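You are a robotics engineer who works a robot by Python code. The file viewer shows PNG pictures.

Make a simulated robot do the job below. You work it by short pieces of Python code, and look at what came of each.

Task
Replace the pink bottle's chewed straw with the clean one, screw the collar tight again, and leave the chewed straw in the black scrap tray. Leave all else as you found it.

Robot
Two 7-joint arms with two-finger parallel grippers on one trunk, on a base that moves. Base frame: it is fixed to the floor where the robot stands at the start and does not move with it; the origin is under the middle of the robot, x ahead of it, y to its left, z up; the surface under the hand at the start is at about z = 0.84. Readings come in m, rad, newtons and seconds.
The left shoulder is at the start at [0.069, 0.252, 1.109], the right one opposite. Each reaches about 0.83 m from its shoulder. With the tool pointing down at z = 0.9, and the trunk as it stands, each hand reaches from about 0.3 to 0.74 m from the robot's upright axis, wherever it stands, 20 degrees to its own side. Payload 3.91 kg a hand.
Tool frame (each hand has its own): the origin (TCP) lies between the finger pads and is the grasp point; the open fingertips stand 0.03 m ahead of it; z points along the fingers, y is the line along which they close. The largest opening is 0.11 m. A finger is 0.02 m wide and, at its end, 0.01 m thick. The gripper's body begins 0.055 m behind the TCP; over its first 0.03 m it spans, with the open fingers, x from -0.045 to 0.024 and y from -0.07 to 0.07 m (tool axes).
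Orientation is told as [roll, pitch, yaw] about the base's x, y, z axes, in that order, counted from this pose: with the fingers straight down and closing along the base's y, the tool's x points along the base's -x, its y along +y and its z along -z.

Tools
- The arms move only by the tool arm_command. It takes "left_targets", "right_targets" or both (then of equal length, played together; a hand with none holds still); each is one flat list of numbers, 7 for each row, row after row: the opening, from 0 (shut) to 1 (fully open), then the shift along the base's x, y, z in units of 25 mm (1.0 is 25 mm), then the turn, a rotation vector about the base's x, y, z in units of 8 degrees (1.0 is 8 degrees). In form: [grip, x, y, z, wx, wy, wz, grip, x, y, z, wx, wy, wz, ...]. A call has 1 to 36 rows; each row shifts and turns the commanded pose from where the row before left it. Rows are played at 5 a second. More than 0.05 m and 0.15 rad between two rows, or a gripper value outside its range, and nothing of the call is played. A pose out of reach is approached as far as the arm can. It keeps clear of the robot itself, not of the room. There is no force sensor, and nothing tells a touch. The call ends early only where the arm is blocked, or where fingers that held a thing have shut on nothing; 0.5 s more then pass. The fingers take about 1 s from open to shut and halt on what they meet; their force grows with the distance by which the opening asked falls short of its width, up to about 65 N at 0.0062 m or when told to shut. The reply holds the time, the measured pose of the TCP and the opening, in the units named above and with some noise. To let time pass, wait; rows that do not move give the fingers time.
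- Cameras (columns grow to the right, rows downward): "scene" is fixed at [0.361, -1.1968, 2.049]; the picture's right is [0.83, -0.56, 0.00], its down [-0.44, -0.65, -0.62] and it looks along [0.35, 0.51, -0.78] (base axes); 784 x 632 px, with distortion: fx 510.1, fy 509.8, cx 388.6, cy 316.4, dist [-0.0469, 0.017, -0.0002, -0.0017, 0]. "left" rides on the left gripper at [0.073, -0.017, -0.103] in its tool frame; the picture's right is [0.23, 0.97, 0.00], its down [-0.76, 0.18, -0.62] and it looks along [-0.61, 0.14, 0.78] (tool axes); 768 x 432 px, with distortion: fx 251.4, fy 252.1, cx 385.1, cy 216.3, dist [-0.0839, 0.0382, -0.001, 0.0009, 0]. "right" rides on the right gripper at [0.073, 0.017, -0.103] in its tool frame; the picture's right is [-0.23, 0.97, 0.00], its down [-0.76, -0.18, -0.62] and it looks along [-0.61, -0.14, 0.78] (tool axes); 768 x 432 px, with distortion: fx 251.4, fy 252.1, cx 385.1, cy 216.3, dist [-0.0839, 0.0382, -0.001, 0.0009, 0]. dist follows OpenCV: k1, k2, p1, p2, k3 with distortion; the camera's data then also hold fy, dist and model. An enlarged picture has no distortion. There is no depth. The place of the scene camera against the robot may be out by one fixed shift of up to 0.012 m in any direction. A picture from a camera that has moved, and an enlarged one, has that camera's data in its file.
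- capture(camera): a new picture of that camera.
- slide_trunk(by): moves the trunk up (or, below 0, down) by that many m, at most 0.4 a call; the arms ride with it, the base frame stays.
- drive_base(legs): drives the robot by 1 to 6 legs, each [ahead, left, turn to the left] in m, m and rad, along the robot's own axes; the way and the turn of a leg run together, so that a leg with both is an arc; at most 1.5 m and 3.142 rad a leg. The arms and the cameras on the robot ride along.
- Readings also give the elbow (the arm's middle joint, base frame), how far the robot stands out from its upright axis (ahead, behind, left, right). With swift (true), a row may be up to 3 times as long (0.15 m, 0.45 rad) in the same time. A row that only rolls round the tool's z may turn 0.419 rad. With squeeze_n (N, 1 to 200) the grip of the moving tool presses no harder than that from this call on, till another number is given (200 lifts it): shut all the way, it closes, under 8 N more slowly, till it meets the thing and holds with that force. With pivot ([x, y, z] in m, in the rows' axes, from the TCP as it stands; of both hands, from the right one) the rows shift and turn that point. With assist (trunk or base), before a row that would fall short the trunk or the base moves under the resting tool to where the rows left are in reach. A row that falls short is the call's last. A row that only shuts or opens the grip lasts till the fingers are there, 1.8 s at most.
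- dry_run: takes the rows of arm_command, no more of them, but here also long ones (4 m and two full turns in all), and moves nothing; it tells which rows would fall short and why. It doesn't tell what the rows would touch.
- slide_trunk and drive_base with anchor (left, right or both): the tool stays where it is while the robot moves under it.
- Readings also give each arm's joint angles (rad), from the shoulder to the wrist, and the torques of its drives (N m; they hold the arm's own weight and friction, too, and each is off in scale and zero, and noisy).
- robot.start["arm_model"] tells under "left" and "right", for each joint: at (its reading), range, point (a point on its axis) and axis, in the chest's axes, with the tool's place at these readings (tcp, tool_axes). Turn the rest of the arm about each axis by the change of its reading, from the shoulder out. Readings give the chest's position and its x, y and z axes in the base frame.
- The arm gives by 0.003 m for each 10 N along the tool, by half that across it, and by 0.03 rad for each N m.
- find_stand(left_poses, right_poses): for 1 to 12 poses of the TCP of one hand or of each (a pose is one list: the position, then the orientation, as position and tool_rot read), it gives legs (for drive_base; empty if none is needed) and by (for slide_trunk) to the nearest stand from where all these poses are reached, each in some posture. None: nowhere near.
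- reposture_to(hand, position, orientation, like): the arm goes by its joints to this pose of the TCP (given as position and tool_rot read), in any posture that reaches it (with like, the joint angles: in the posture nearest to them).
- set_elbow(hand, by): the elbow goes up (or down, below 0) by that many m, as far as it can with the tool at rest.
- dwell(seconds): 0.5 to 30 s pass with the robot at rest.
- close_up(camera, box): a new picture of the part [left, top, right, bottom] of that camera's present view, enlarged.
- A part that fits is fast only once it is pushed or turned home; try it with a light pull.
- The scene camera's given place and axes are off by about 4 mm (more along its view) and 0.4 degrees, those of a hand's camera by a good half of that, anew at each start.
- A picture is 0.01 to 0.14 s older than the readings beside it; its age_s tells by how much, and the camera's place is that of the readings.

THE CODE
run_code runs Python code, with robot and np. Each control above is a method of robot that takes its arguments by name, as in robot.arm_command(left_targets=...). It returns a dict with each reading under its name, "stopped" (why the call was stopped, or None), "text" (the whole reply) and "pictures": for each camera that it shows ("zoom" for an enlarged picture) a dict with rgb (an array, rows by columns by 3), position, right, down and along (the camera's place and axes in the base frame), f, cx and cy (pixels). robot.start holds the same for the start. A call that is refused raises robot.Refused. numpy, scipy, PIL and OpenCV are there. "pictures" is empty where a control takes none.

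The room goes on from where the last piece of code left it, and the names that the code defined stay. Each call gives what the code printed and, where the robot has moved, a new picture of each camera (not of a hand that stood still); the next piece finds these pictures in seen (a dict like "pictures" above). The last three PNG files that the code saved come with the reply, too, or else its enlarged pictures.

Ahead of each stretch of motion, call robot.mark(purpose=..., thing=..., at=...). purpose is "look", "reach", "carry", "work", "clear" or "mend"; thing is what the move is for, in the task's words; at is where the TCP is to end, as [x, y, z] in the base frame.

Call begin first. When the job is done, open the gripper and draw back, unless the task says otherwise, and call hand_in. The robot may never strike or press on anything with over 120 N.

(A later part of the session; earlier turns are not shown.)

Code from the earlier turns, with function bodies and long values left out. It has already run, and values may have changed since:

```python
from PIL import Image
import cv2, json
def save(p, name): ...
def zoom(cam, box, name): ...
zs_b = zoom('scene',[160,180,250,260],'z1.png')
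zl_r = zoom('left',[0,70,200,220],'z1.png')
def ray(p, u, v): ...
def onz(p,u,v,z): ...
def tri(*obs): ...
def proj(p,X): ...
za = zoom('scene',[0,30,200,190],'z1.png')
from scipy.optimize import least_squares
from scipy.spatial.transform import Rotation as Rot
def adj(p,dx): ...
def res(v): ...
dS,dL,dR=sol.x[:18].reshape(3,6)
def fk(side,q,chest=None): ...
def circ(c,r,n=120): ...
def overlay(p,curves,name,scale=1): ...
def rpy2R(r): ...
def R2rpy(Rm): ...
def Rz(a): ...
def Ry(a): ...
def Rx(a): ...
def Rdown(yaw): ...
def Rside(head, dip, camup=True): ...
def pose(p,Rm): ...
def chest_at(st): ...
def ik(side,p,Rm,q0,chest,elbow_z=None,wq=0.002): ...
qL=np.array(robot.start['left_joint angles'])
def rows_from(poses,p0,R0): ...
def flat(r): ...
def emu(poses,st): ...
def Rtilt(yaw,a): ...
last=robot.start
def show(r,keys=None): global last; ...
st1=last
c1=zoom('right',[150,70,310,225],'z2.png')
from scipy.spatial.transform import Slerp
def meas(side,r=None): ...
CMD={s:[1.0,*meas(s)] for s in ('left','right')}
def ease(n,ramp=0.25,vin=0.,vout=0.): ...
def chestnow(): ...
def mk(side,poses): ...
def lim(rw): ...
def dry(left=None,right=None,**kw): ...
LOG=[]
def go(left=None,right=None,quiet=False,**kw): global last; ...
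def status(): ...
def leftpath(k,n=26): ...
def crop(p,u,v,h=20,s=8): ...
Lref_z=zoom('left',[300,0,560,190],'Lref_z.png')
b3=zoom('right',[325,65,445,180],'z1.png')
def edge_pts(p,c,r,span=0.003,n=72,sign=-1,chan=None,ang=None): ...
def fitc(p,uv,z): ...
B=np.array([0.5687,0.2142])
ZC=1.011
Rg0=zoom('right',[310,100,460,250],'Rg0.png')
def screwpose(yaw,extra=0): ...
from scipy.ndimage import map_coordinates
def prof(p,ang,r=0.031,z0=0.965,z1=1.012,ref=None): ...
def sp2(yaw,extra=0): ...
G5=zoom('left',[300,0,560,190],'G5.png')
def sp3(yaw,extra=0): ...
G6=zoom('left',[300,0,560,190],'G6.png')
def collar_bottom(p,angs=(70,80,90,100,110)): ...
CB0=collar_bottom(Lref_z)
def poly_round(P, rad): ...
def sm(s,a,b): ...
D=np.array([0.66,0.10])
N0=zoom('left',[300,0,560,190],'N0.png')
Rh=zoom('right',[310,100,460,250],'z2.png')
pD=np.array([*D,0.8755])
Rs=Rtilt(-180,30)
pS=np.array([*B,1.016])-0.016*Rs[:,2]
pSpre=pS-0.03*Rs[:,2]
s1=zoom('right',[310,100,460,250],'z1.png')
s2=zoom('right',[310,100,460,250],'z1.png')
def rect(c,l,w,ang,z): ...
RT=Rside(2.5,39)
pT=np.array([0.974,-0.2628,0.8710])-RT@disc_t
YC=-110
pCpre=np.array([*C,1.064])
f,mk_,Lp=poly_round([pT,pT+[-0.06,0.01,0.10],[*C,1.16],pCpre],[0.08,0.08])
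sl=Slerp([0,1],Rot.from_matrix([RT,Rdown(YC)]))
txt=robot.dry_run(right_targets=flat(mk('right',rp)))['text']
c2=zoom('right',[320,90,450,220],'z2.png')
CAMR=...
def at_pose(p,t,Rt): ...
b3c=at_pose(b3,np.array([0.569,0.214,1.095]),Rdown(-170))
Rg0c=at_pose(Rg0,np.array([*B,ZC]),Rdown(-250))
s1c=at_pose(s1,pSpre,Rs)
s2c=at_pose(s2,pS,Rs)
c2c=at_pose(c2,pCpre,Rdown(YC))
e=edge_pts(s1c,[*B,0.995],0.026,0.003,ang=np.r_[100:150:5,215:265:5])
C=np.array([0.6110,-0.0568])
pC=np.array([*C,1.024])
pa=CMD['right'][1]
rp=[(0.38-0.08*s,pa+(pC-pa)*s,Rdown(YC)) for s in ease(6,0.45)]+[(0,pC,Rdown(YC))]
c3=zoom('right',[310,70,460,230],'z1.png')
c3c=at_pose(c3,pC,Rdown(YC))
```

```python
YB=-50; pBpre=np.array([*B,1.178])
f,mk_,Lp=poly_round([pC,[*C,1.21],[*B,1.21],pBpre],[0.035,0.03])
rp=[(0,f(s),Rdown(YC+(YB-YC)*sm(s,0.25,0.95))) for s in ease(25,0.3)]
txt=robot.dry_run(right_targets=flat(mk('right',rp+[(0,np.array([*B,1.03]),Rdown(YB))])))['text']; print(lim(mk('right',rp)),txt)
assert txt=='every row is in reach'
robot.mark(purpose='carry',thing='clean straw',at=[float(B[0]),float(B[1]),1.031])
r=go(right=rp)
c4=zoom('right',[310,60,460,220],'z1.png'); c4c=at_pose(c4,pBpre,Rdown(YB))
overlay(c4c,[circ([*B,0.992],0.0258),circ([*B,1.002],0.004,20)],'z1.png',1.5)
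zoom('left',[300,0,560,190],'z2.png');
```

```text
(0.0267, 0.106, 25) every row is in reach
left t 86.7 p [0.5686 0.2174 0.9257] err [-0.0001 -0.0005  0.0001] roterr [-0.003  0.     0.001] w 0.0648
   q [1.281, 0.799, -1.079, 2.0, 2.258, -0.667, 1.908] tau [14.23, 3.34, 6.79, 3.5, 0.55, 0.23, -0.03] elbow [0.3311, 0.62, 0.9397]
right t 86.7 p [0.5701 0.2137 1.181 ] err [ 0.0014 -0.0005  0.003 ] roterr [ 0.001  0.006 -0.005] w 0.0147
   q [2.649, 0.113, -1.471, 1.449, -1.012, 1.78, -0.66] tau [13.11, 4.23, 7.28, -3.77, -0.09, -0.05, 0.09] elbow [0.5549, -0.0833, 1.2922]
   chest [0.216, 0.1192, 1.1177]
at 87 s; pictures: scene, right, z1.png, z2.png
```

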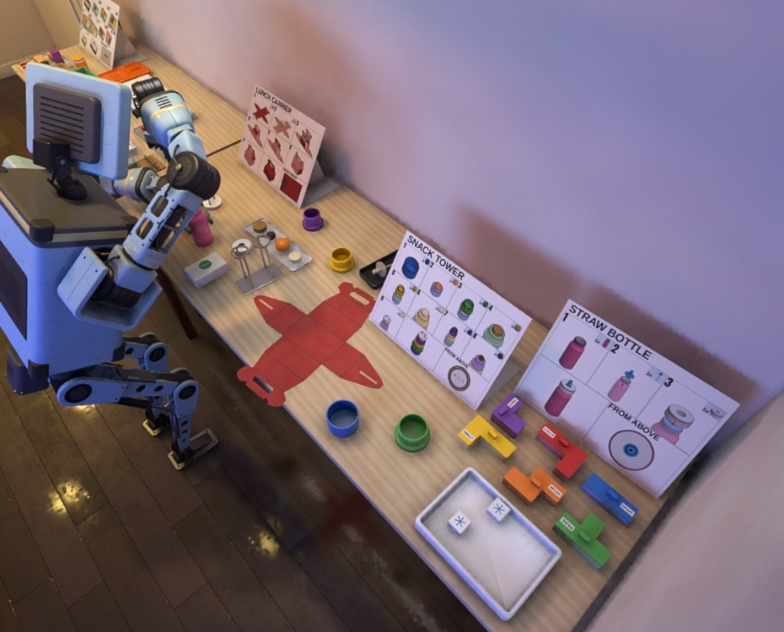

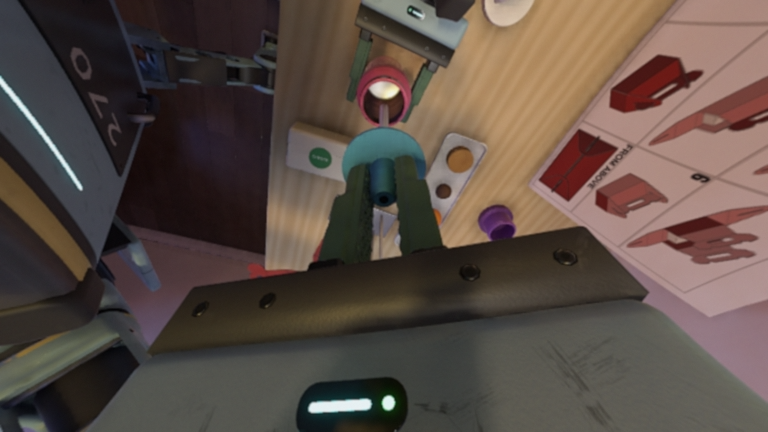

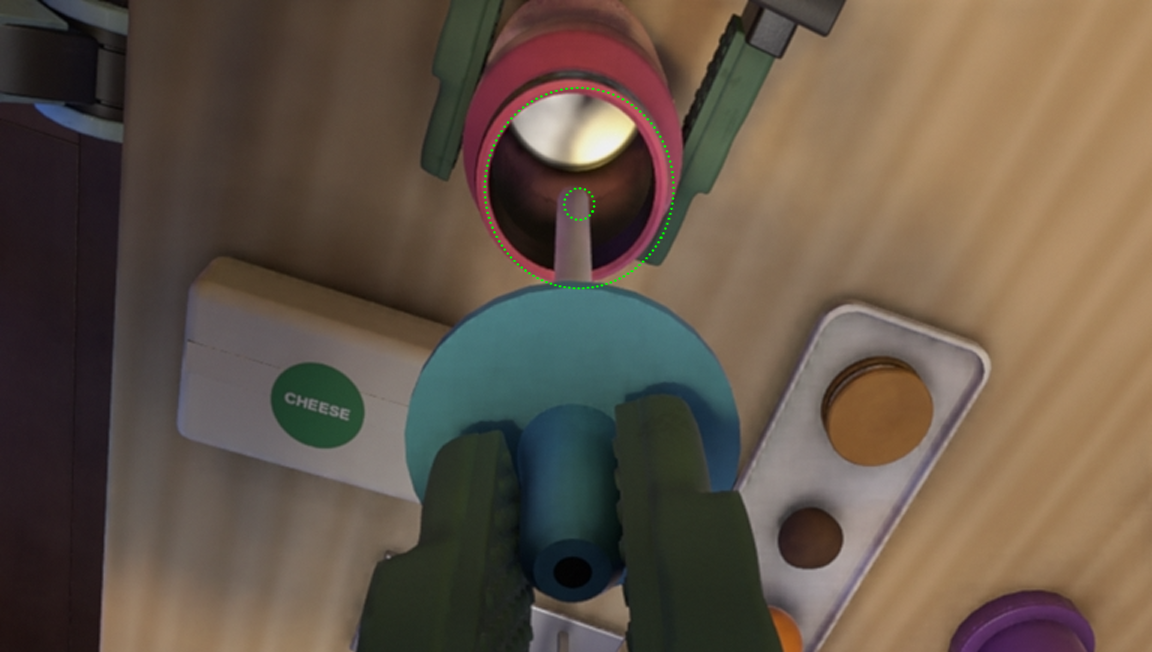

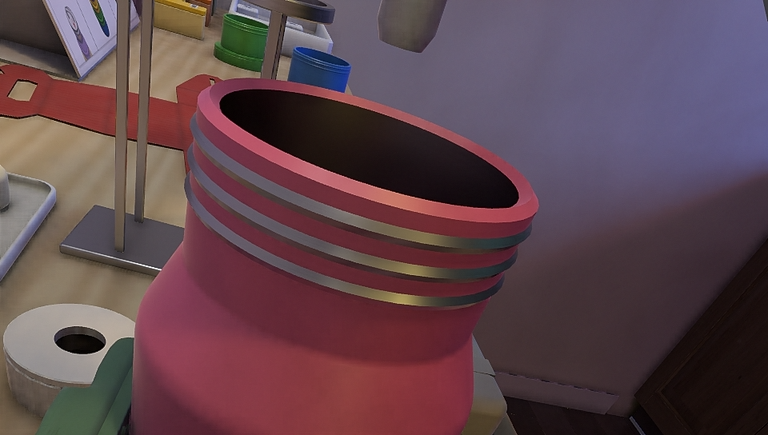

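```python
pa=CMD['right'][1]; pB=np.array([*B,1.033])
r=go(right=[(0,pa+(pB-pa)*s,Rdown(YB)) for s in ease(12,0.4)])
N1=zoom('left',[300,0,560,190],'z2.png'); c5=zoom('right',[310,70,460,230],'z1.png')
Image.fromarray(((N1['rgb'].astype(float)+N0['rgb'])/2).astype(np.uint8)).resize((1536,870),Image.BICUBIC).save('z3.png')
```

```text
left t 89.4 p [0.5687 0.2176 0.9257] err [ 0.     -0.0003  0.0001] roterr [-0.001 -0.     0.002] w 0.0648
   q [1.279, 0.799, -1.079, 1.998, 2.26, -0.667, 1.906] tau [14.05, 3.01, 6.68, 3.79, 0.6, 0.13, 0.01] elbow [0.3335, 0.6166, 0.9408]
right t 89.4 p [0.5707 0.214  1.0338] err [ 0.002  -0.0002  0.0008] roterr [-0.     0.006 -0.005] w 0.0147
   q [2.445, 0.164, -1.621, 1.724, -1.206, 1.527, -0.541] tau [14.49, 3.2, 8.53, -2.66, -0.18, -0.08, 0.16] elbow [0.5898, -0.0931, 1.2269]
   chest [0.2169, 0.1196, 1.1184]
at 89 s; pictures: scene, right, z2.png, z1.png, z3.png
```

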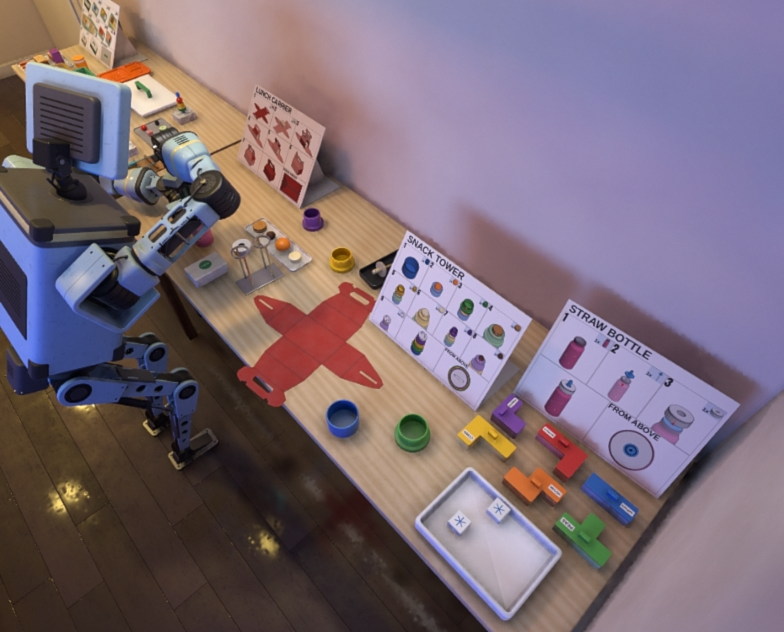

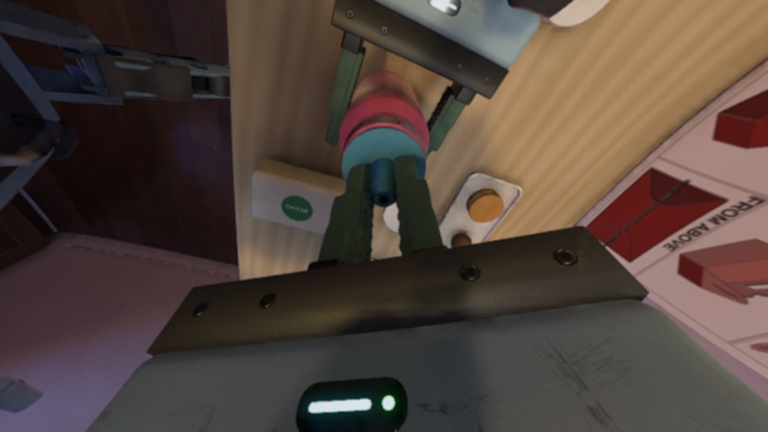

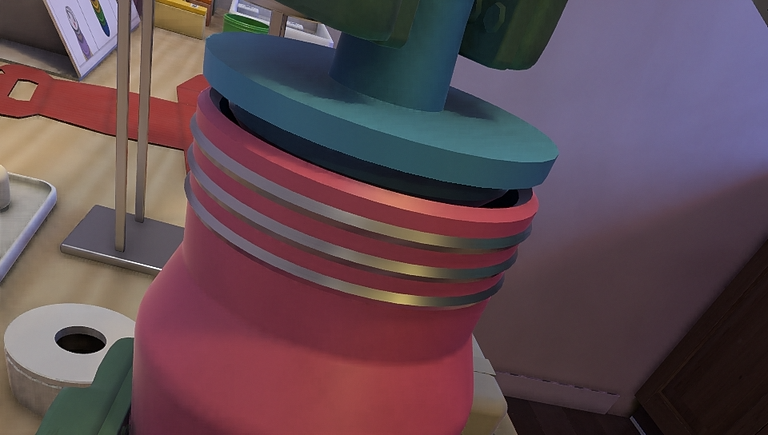

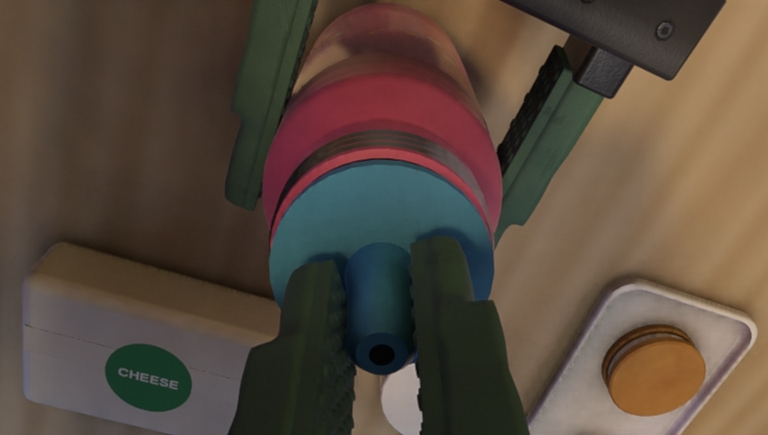

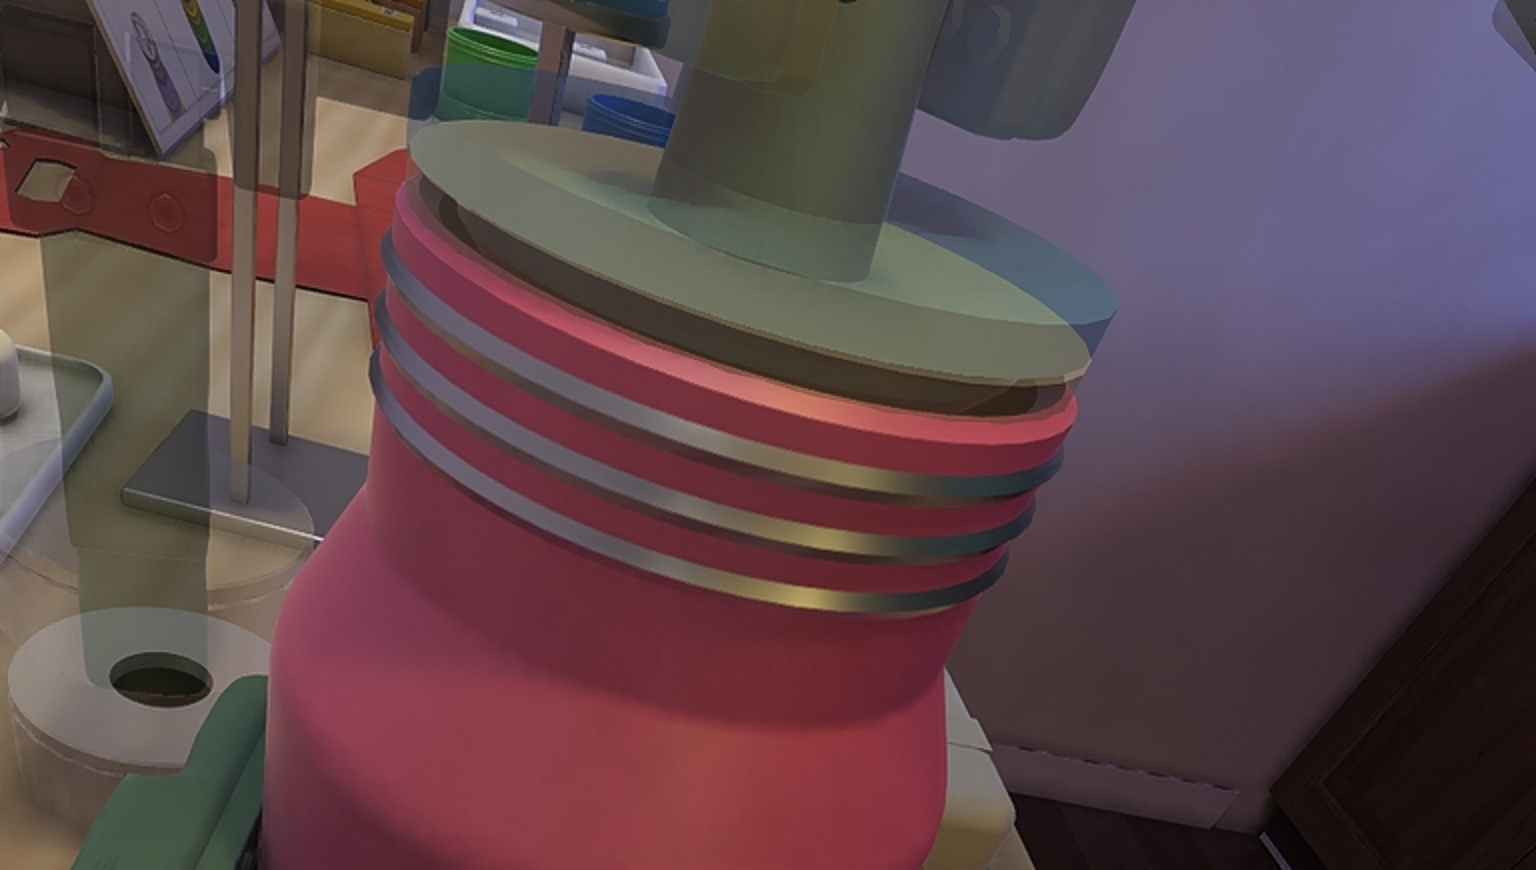

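```python
pB=np.array([*B,1.028])
r=go(right=[(0,pB+[0,0,0.002],Rdown(YB)),(0,pB,Rdown(YB))])
N2=zoom('left',[300,0,560,190],'z2.png')
Image.fromarray(((N2['rgb'].astype(float)+N0['rgb'])/2).astype(np.uint8)).resize((1536,870),Image.BICUBIC).save('z3.png')
```

```text
left t 90.0 p [0.5687 0.2176 0.9257] err [ 0.     -0.0003  0.0001] roterr [-0.003  0.    -0.   ] w 0.0648
   q [1.278, 0.799, -1.079, 1.998, 2.26, -0.668, 1.904] tau [13.62, 2.31, 6.66, 3.49, 0.58, 0.01, 0.01] elbow [0.3335, 0.6166, 0.9408]
right t 90.0 p [0.5695 0.2155 1.0308] err [0.0008 0.0013 0.0028] roterr [ 0.002  0.004 -0.005] w 0.0147
   q [2.44, 0.164, -1.625, 1.73, -1.213, 1.52, -0.538] tau [13.22, 2.72, 7.18, -1.86, -0.13, -0.19, 0.13] elbow [0.5904, -0.0934, 1.224]
   chest [0.2168, 0.1195, 1.1184]
at 90 s; pictures: scene, right, z2.png, z3.png
```

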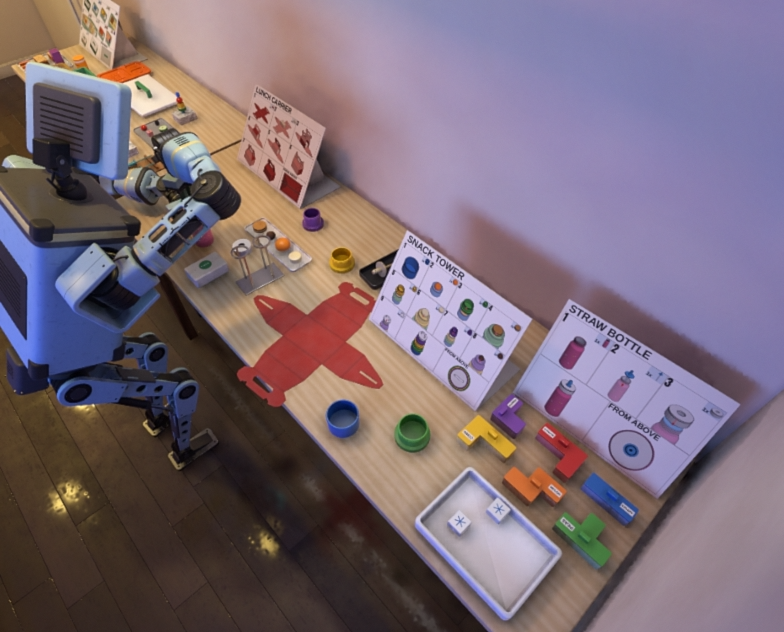

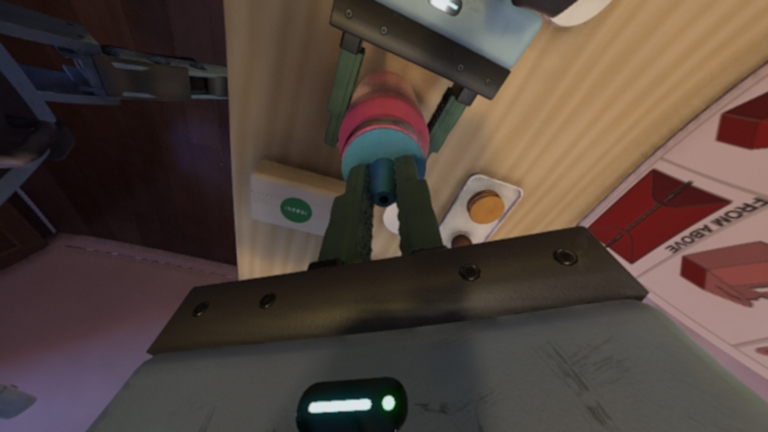

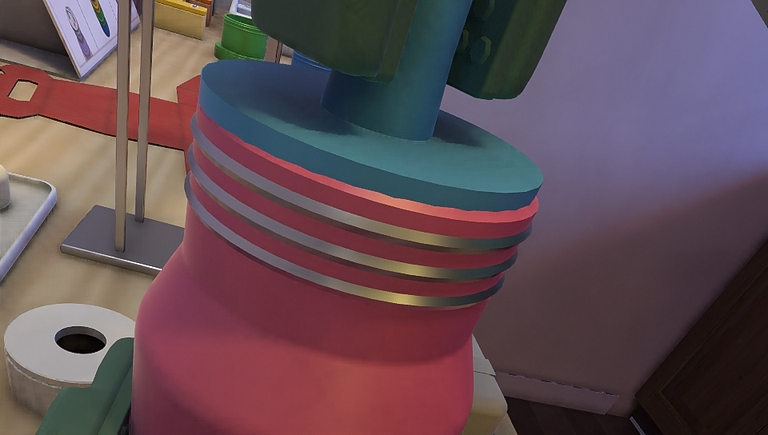

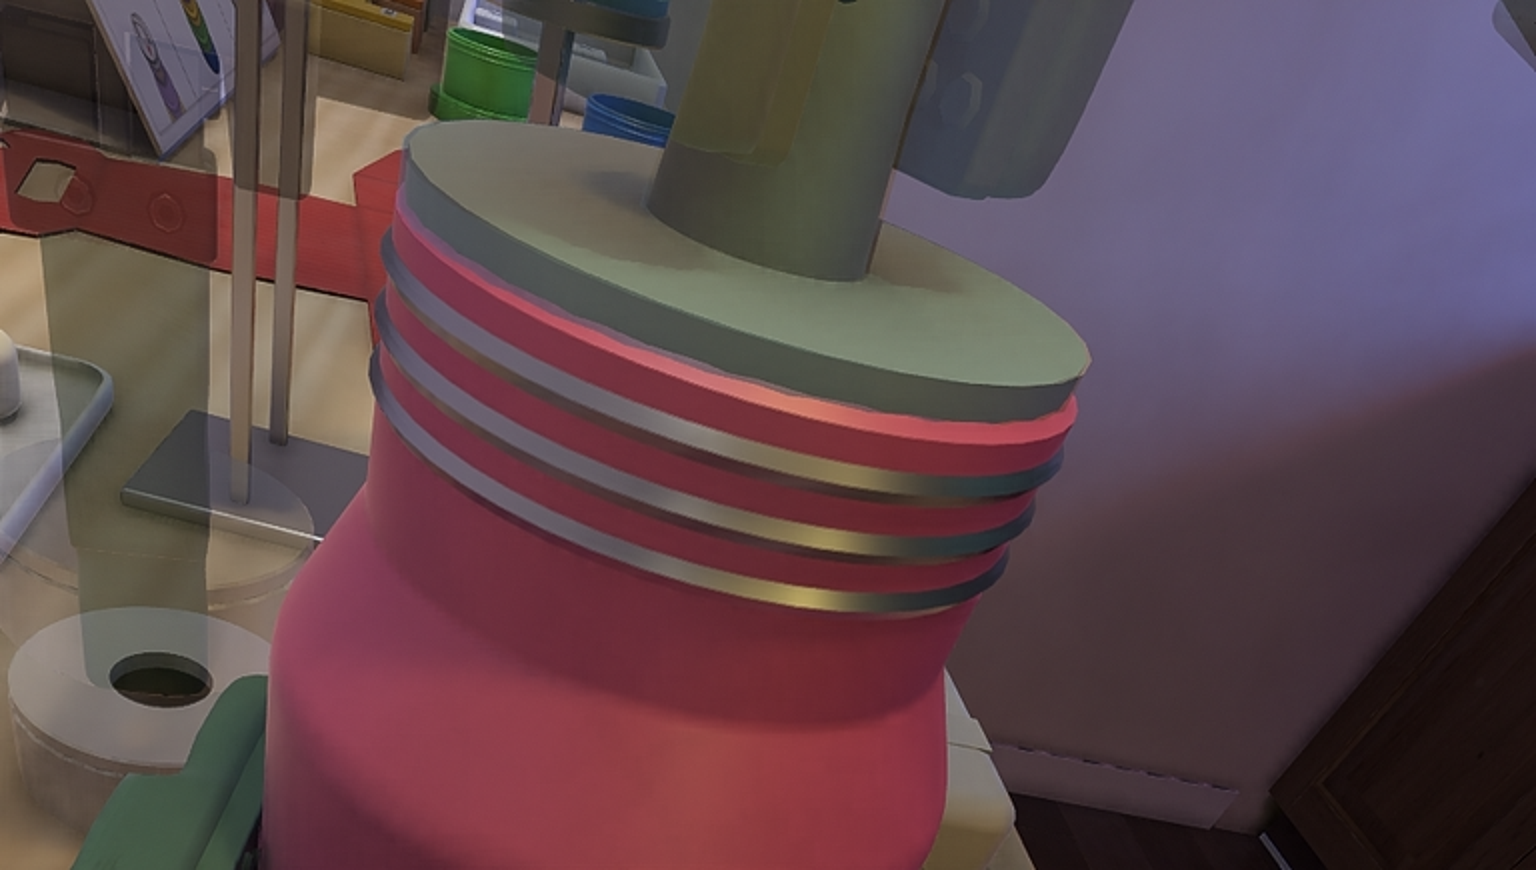

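```python
robot.mark(purpose='clear',thing='clean straw',at=[float(x) for x in pB])
pB1=pB+[0,0,0.001]
r=go(right=[(0.15,pB1,Rdown(YB)),(0.36,pB1,Rdown(YB))],quiet=True)
YE=20; pDpre=np.array([*D,0.918])
f,mk_,Lp=poly_round([pB1,[*B,1.09],[*D,1.08],pDpre],[0.03,0.055])
rp=[(0.36+0.42*sm(s,0.0,0.6),f(s),Rdown(YB+(YE-YB)*sm(s,0.05,0.8))) for s in ease(21,0.3)]
txt=robot.dry_run(right_targets=flat(mk('right',rp+[(0,pD,Rdown(YE))])))['text']; print(lim(mk('right',rp)),txt)
assert txt=='every row is in reach' and lim(mk('right',rp))[1]<0.15
robot.mark(purpose='reach',thing='collar',at=[float(x) for x in pD])
r=go(right=rp,squeeze_n=200)
e1=zoom('right',[310,80,460,230],'z1.png'); e1c=at_pose(e1,pDpre,Rdown(YE))
overlay(e1c,[circ([*D,0.863],0.031),circ([*D,0.863],0.011,30)],'z1.png',1.5)
N3=zoom('left',[300,0,560,190],'z2.png')
print(fk('right',last['right_joint angles'],chestnow())[2])
```

```text
(0.023, 0.138, 21) every row is in reach
left t 95.3 p [0.5686 0.2175 0.9257] err [-0.0001 -0.0004  0.0001] roterr [-0.002 -0.    -0.001] w 0.0648
   q [1.283, 0.801, -1.079, 2.002, 2.258, -0.667, 1.909] tau [13.35, 2.88, 6.9, 3.28, 0.76, 0.18, -0.07] elbow [0.3302, 0.6207, 0.9388]
right t 95.3 p [0.6607 0.1024 0.9184] err [0.0007 0.0024 0.0004] roterr [-0.001  0.003 -0.   ] w 0.0855
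   q [2.124, 0.497, -1.623, 1.799, -1.538, 1.532, -2.011] tau [15.34, 0.31, 9.09, 0.2, -0.12, -0.09, 0.15] elbow [0.6027, -0.2009, 1.1225]
   chest [0.2159, 0.1195, 1.1172]
[[ 0.2655 -0.0565  1.1074]
 [ 0.278  -0.1254  1.1074]
 [ 0.3727 -0.1566  1.1112]
 [ 0.6033 -0.201   1.1193]
 [ 0.6421 -0.1058  1.1163]
 [ 0.6611  0.1021  1.1081]
 [ 0.661   0.1021  1.0531]]
at 95 s; pictures: scene, right, z1.png, z2.png
```

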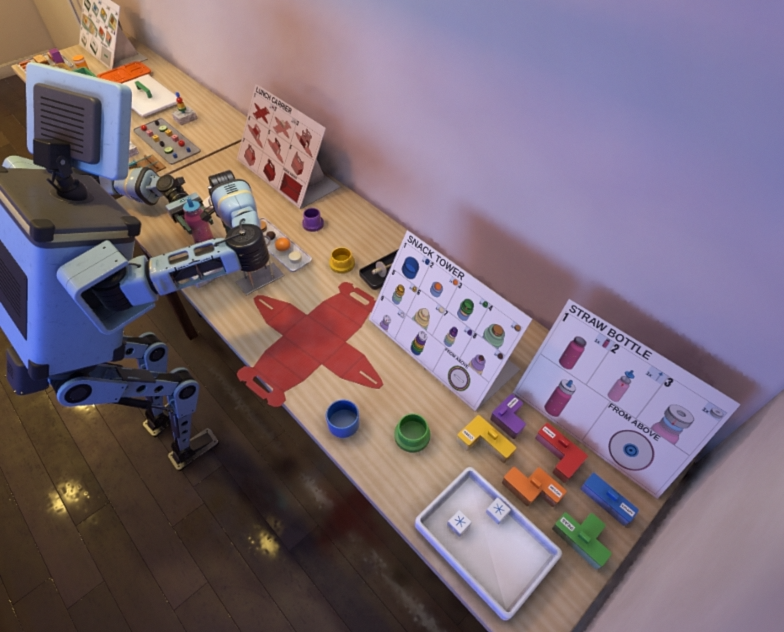

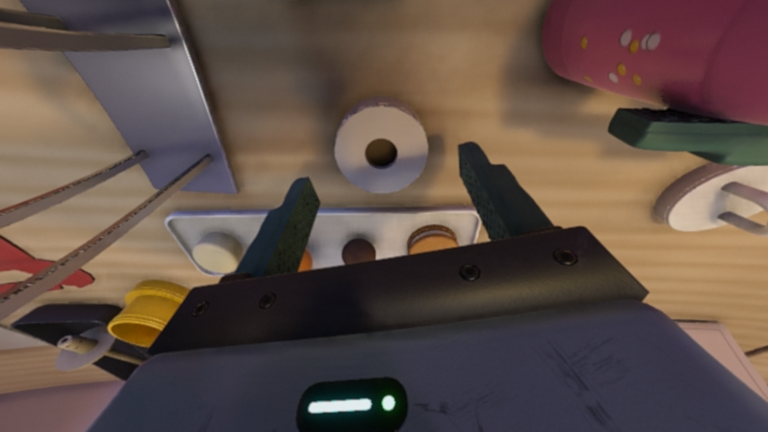

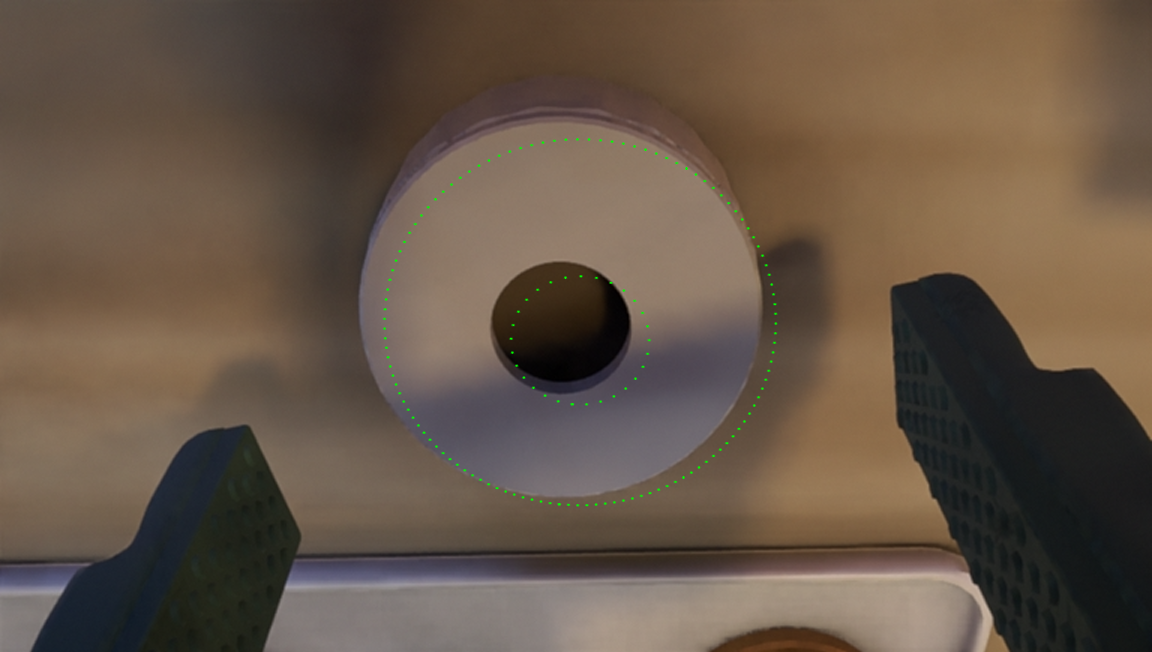

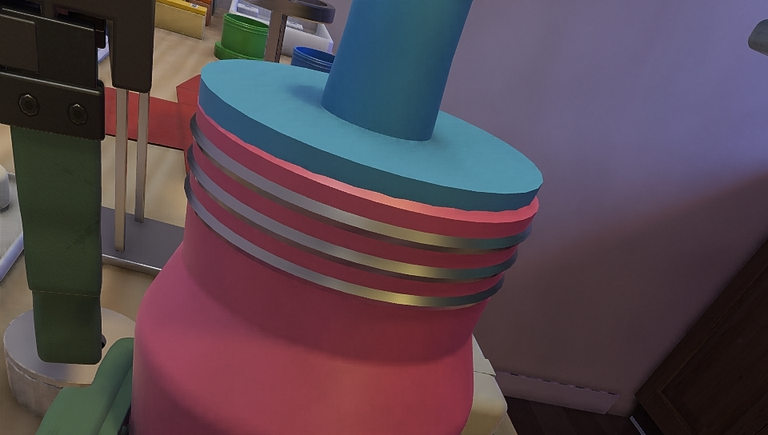

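```python
Z=np.zeros(3)
def in_tool(p,depth,guess=(0,0)):
    q=at_pose(p,Z,Rdown(0)); c=np.array([*guess,-depth])
    for k in range(2):
        im=np.asarray(p['rgb']).astype(np.float32); out=[]
        ims=[cv2.GaussianBlur(im[...,j],(0,0),1) for j in range(3)]
        for t in np.deg2rad(np.arange(100,261,5)):
            rr=np.linspace(0.011-0.004/(k+1),0.011+0.004/(k+1),61); uv=proj(q,np.c_[c[0]+rr*np.cos(t),c[1]+rr*np.sin(t),np.full(61,c[2])])
            g=sum(np.abs(np.gradient(map_coordinates(x,[uv[:,1],uv[:,0]],order=1))) for x in ims); out.append(uv[np.argmax(g)])
        P=np.array([onz(q,u,v,-depth)[:2] for u,v in out])
        s=least_squares(lambda v:np.linalg.norm(P-v,axis=1)-0.0112,c[:2],loss='cauchy',f_scale=0.0002); c[:2]=s.x
    return c[:2], np.median(np.abs(s.fun))
print(in_tool(Rg0,0.012),in_tool(Rh,0.012),in_tool(e1,0.0545,(-0.002,-0.003)))
def cyl(a,b,r,ts):
    d=(b-a)/np.linalg.norm(b-a); u=np.cross(d,[0,0,1]); u/=np.linalg.norm(u); v=np.cross(d,u); t=np.linspace(0,2*np.pi,80)[:,None]
    return [a+d*s+r*(np.cos(t)*u+np.sin(t)*v) for s in ts]
pts=fk('left',qL)[2]
overlay(adj(za,dS),cyl(pts[5],pts[4],0.065,(0.08,0.12,0.16)),'z1.png')
sc=zoom('scene',[170,160,310,300],'z2.png'); pts=fk('right',last['right_joint angles'],chestnow())[2]
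overlay(adj(sc,dS),cyl(pts[5],pts[4],0.065,(0.08,0.12,0.16)),'z2.png')
```

```text
(array([-0.0004, -0.0008]), np.float64(1.4985841172683936e-05)) (array([-0.    , -0.0009]), np.float64(8.71877020443973e-06)) (array([-0.0028, -0.0024]), np.float64(4.882254540561348e-05))
at 95 s; pictures: z1.png, z2.png
```

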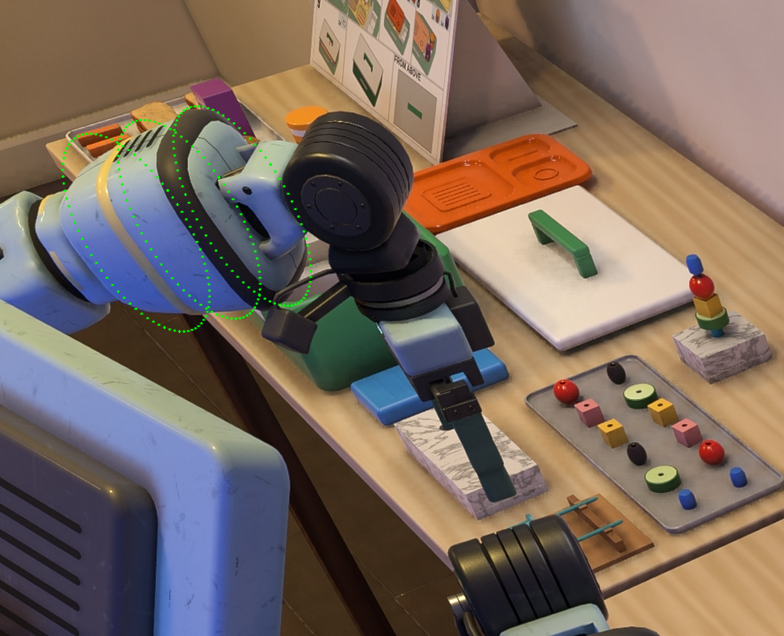

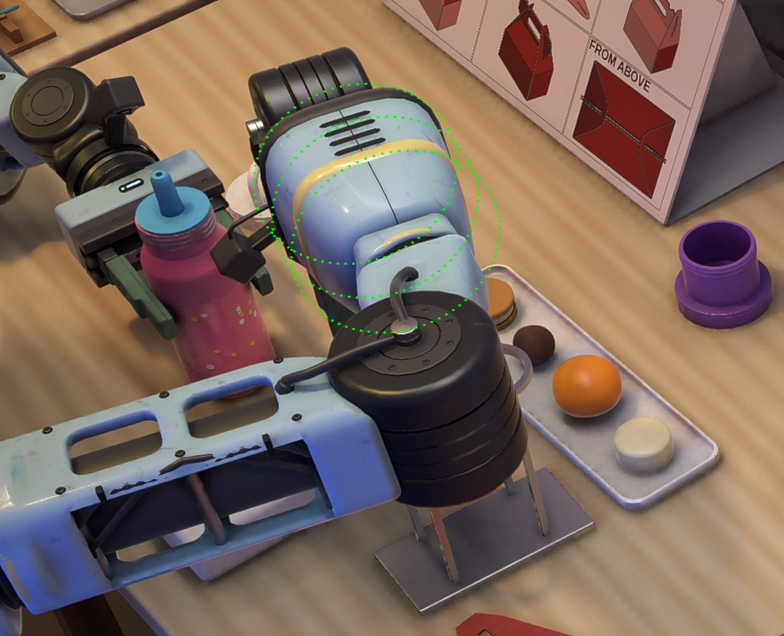

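```python
pE=pD+[-0.0017,-0.0016,0.0003]; pa=CMD['right'][1]
rp=[(0.78-0.06*s,pa+(pE-pa)*s,Rdown(YE)) for s in ease(6,0.45)]+[(0.6,pE,Rdown(YE)),(0,pE,Rdown(YE))]
r=go(right=rp)
e2=zoom('right',[310,100,460,250],'z1.png'); print(in_tool(e2,0.012))
Image.fromarray(((e2['rgb'].astype(float)+Rh['rgb'])/2).astype(np.uint8)).save('z2.png')
```

```text
left t 98.0 p [0.5686 0.2175 0.9257] err [-0.0001 -0.0004  0.0001] roterr [-0.002  0.    -0.002] w 0.0648
   q [1.283, 0.801, -1.079, 2.0, 2.258, -0.667, 1.909] tau [13.66, 3.03, 6.52, 3.51, 0.64, 0.24, -0.03] elbow [0.3334, 0.6194, 0.9393]
right t 98.0 p [0.6599 0.0986 0.878 ] err [0.0016 0.0002 0.0022] roterr [-0.002  0.003  0.001] w 0.0617
   q [2.073, 0.503, -1.682, 1.803, -1.6, 1.464, -2.009] tau [15.56, 1.47, 8.67, -0.39, -0.08, -0.05, 0.09] elbow [0.6042, -0.2039, 1.1031]
   chest [0.2159, 0.1195, 1.1173]
(array([-0.0007, -0.0008]), np.float64(6.616748956439662e-05))
at 98 s; pictures: scene, right, z1.png, z2.png
```

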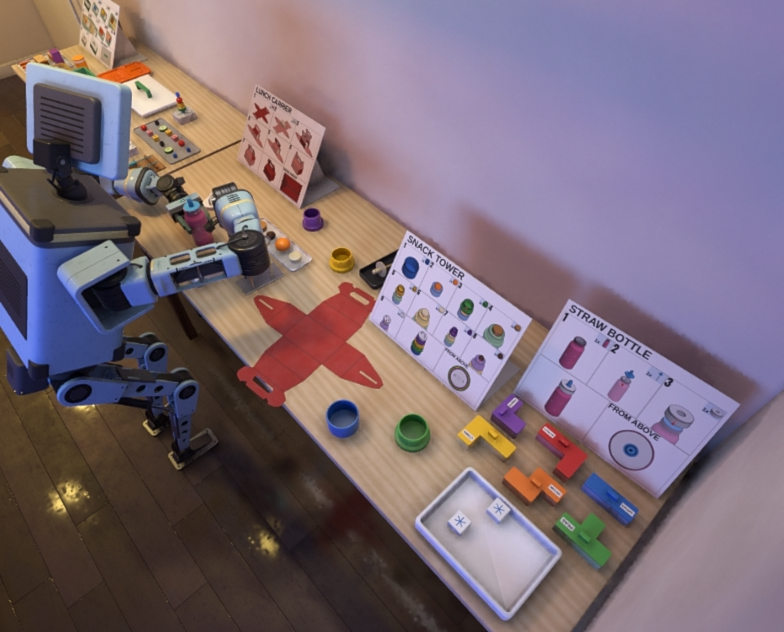

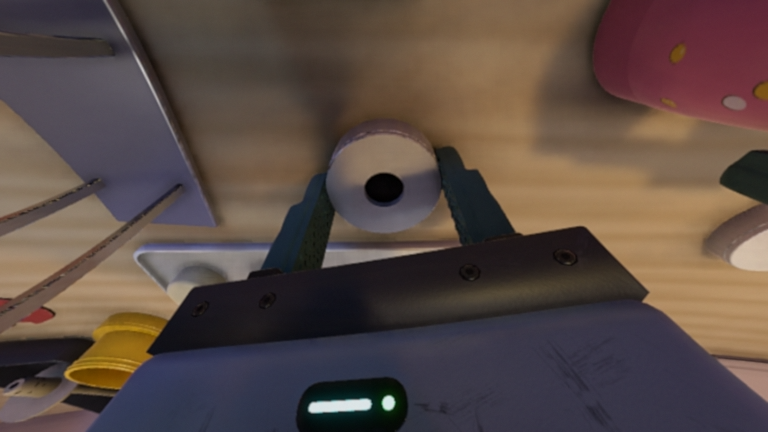

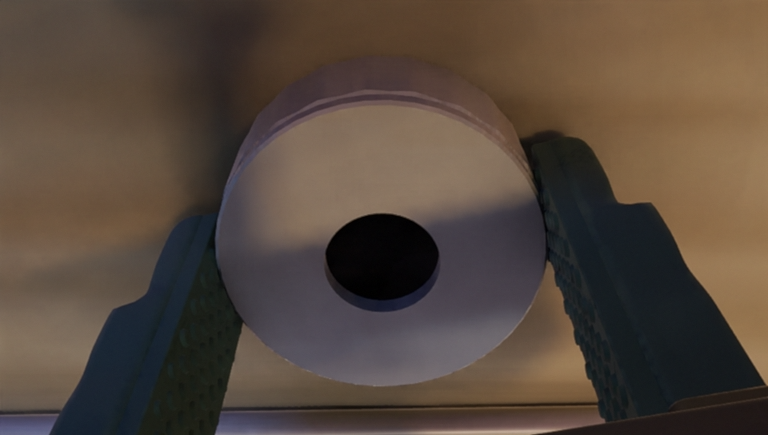

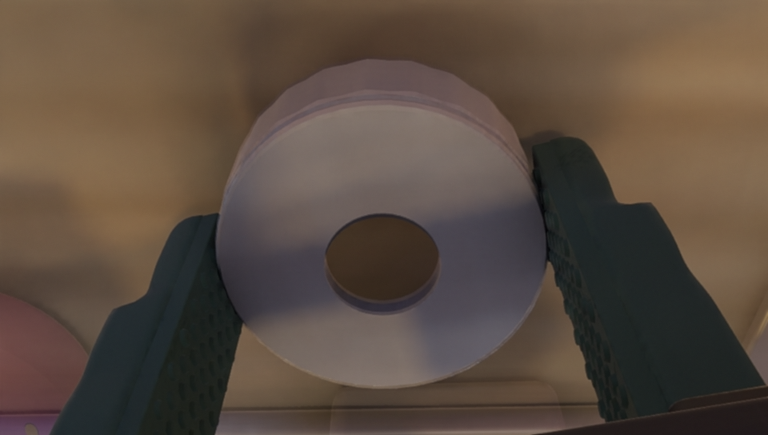

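```python
YS=82; pF=np.array([*B,1.046])
f,mk_,Lp=poly_round([pE,[pE[0],pE[1],1.085],[*B,1.095],pF],[0.055,0.028])
rp=[(0,f(s),Rdown(YE+(YS-YE)*sm(s,0.25,0.95))) for s in ease(23,0.35)]
txt=robot.dry_run(right_targets=flat(mk('right',rp+[(0,np.array([*B,1.018]),Rdown(YS))])))['text']; print(lim(mk('right',rp)),txt)
assert txt=='every row is in reach' and lim(mk('right',rp))[1]<0.15
robot.mark(purpose='carry',thing='collar',at=[float(B[0]),float(B[1]),1.019])
r=go(right=rp)
f1=zoom('right',[310,100,460,250],'z1.png'); f1c=at_pose(f1,pF,Rdown(YS))
overlay(f1c,[circ([*B,1.034],0.0112,30),circ([*B,1.0255],0.005,20),circ([*B,0.9945],0.0258)],'z1.png',1.5)
F1=zoom('left',[300,0,560,190],'z2.png')
print(fk('right',last['right_joint angles'],chestnow())[0])
```

```text
(0.025, 0.128, 23) every row is in reach
left t 102.9 p [0.5685 0.2174 0.9257] err [-0.0002 -0.0005  0.0001] roterr [-0.002  0.    -0.   ] w 0.0648
   q [1.278, 0.799, -1.079, 1.997, 2.26, -0.668, 1.904] tau [13.86, 2.91, 6.58, 3.37, 0.45, 0.23, -0.01] elbow [0.3307, 0.618, 0.9417]
right t 102.9 p [0.5692 0.2128 1.0471] err [ 0.0005 -0.0014  0.0011] roterr [0.001 0.001 0.002] w 0.0617
   q [2.297, 0.155, -1.422, 1.714, -1.326, 1.716, -2.803] tau [14.66, 2.04, 8.42, -1.83, -0.07, -0.07, 0.09] elbow [0.6009, -0.089, 1.1867]
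   chest [0.2168, 0.121, 1.1188]
[0.5697 0.2149 1.0477]
at 103 s; pictures: scene, right, z1.png, z2.png
```

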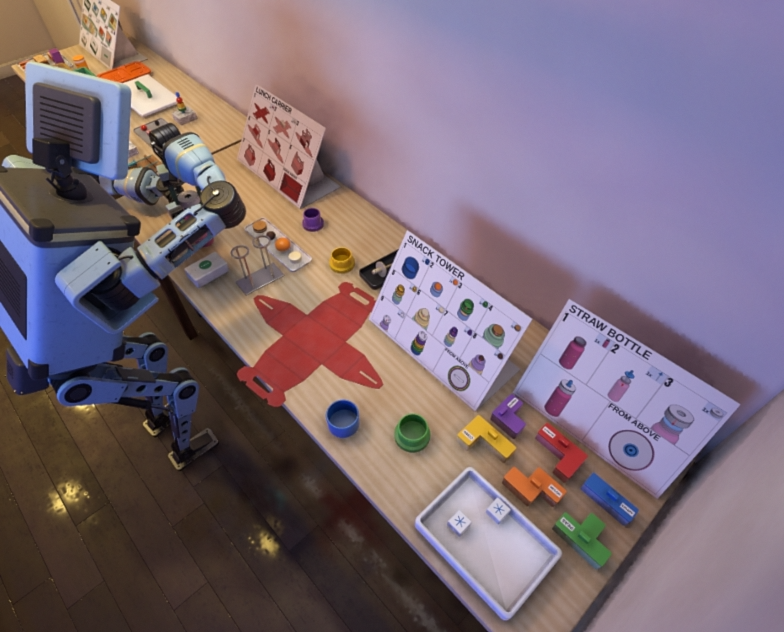

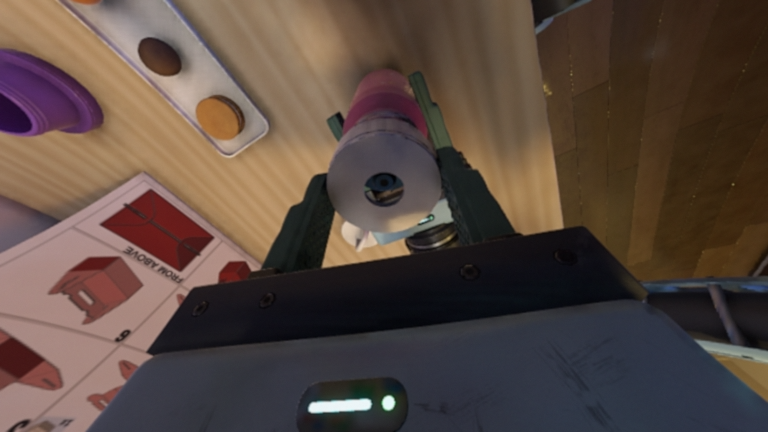

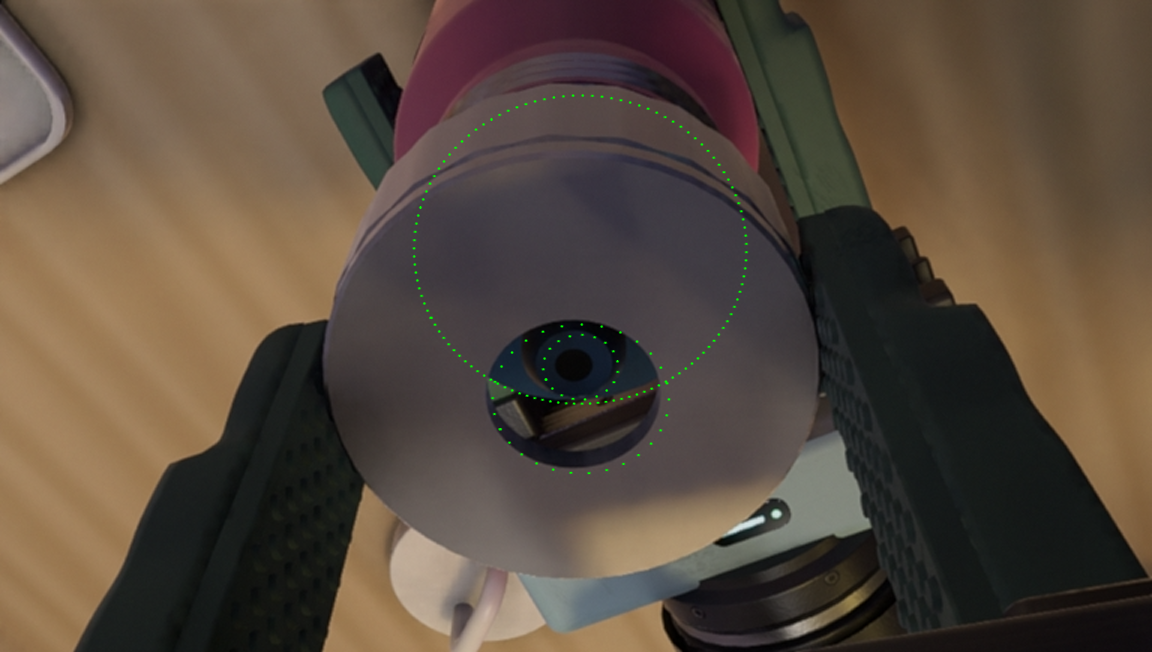

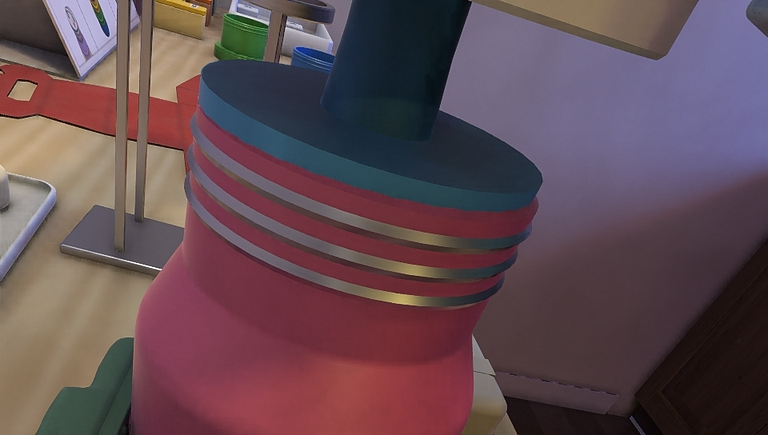

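```python
pa=CMD['right'][1]; pG=np.array([*B,1.0178])
r=go(right=[(0,pa+(pG-pa)*s,Rdown(YS)) for s in ease(7,0.45)])
H0=zoom('left',[300,0,560,190],'z2.png'); print(collar_bottom(H0)-CB0)
```

```text
left t 104.5 p [0.5666 0.2174 0.926 ] err [-0.0021 -0.0005  0.0004] roterr [-0.002 -0.004 -0.001] w 0.0648
   q [1.278, 0.799, -1.079, 1.997, 2.258, -0.667, 1.901] tau [14.2, 2.96, 6.06, 3.84, 0.78, 0.16, 0.15] elbow [0.3307, 0.618, 0.9417]
right t 104.5 p [0.5701 0.2158 1.0296] err [0.0014 0.0016 0.0118] roterr [-0.003  0.006  0.001] w 0.0617
   q [2.264, 0.152, -1.443, 1.719, -1.356, 1.698, -2.801] tau [7.47, 0.42, 1.8, 0.54, -0.12, -0.64, 0.17] elbow [0.606, -0.0895, 1.1764]
   chest [0.2151, 0.1182, 1.1194]
[0.0141 0.0142 0.0143 0.0142 0.0145]
at 105 s; pictures: scene, right, z2.png
```

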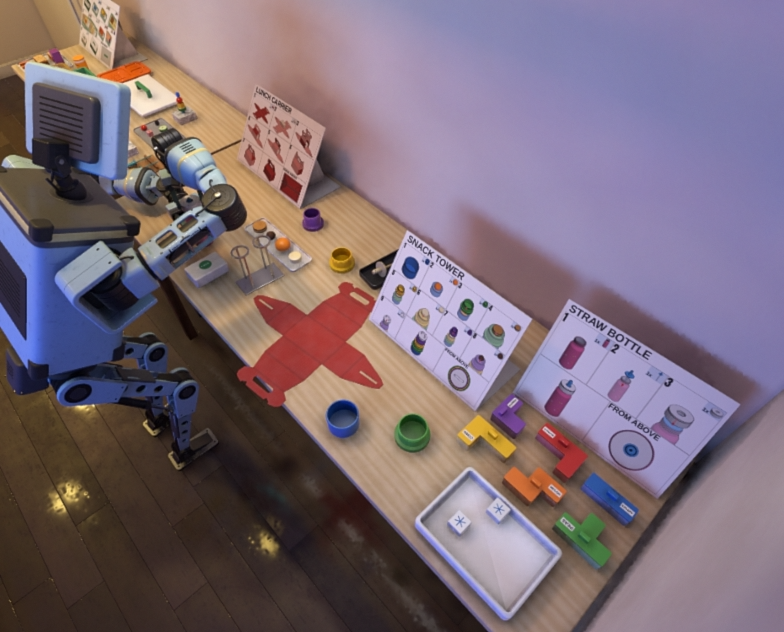

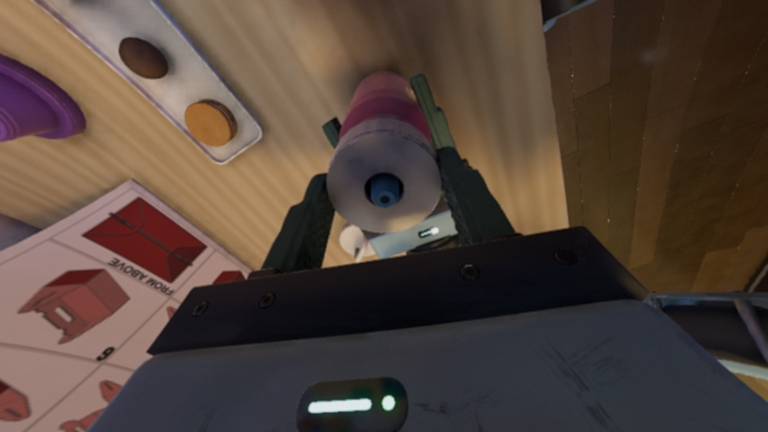

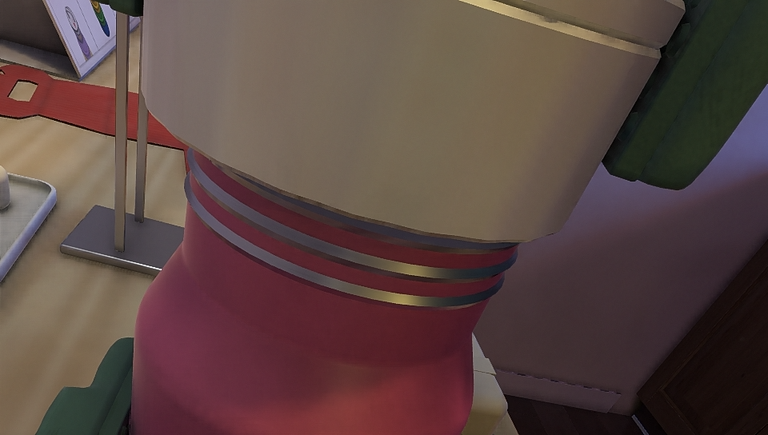

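```python
h0=zoom('right',[310,100,460,250],'z1.png')
def refcam(p):
    q=dict(p)
    for k in ('position','right','down','along'): q[k]=Lref_z[k]
    return q
def bottom_px(p,us):
    im=cv2.GaussianBlur(np.asarray(p['rgb']).astype(np.float32),(0,0),1)
    return im
def tang(p,uvs):
    return [ray(refcam(p),u,v) for u,v in uvs]
def centre_from_sil(p,ul,ur,r=0.0313):
    (o,a),(o,b)=tang(p,[ul,ur]); a=a[:2]/np.linalg.norm(a[:2]); b=b[:2]/np.linalg.norm(b[:2])
    half=np.arccos(a@b)/2; m=(a+b)/np.linalg.norm(a+b); return o[:2]+m*r/np.sin(half)
print('ref',centre_from_sil(Lref_z,(154,150),(551,262)))
print('G5',centre_from_sil(G5,(157,140),(552,265)))
print('G6',centre_from_sil(G6,(157,125),(560,247)))
print('H0',centre_from_sil(H0,(141,60),(580,195)))
ims=[cv2.resize(np.asarray(p['rgb']).astype(np.uint8),None,fx=1.6,fy=1.6,interpolation=cv2.INTER_CUBIC) for p in (H0,G5)]
Image.fromarray(np.vstack(ims)).save('z2.png')
h0c=at_pose(h0,np.array([*B,1.029]),Rdown(YS))
hh=dict(h0c); hh['rgb']=(255*(h0['rgb']/255.)**0.6)
overlay(hh,[circ([*B,1.017],0.0112,30),circ([*B,1.0255],0.005,20)],'z1.png',1.5)
print(fk('right',last['right_joint angles'],(np.array([0.2164,0.1193,1.1177]),chestnow()[1]))[0])
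for L_ in LOG[-2:]+LOG[3:9]: print(fk('right',L_['right_joint angles'],(np.array([0.2164,0.1193,1.1177]),np.array(st1['chest axes'])))[0],L_['right_position'])
```

```text
ref [0.5685 0.2147]
G5 [0.5682 0.2148]
G6 [0.5684 0.2144]
H0 [0.5704 0.2162]
[0.571  0.2152 1.0281]
[0.5692 0.2132 1.0464] [0.5692, 0.2128, 1.0471]
[0.5709 0.2151 1.0275] [0.5701, 0.2158, 1.0296]
[0.5691 0.2143 1.0119] [0.5699, 0.2142, 1.0146]
[0.5698 0.2132 1.0163] [0.5696, 0.2135, 1.0163]
[0.5697 0.2137 1.0161] [0.5708, 0.2138, 1.0171]
[0.569  0.2136 1.0184] [0.5694, 0.2133, 1.018]
[0.5697 0.213  1.0194] [0.5687, 0.2142, 1.0198]
[0.5692 0.2136 1.0227] [0.5697, 0.2125, 1.0232]
at 105 s; pictures: z2.png, z1.png
```

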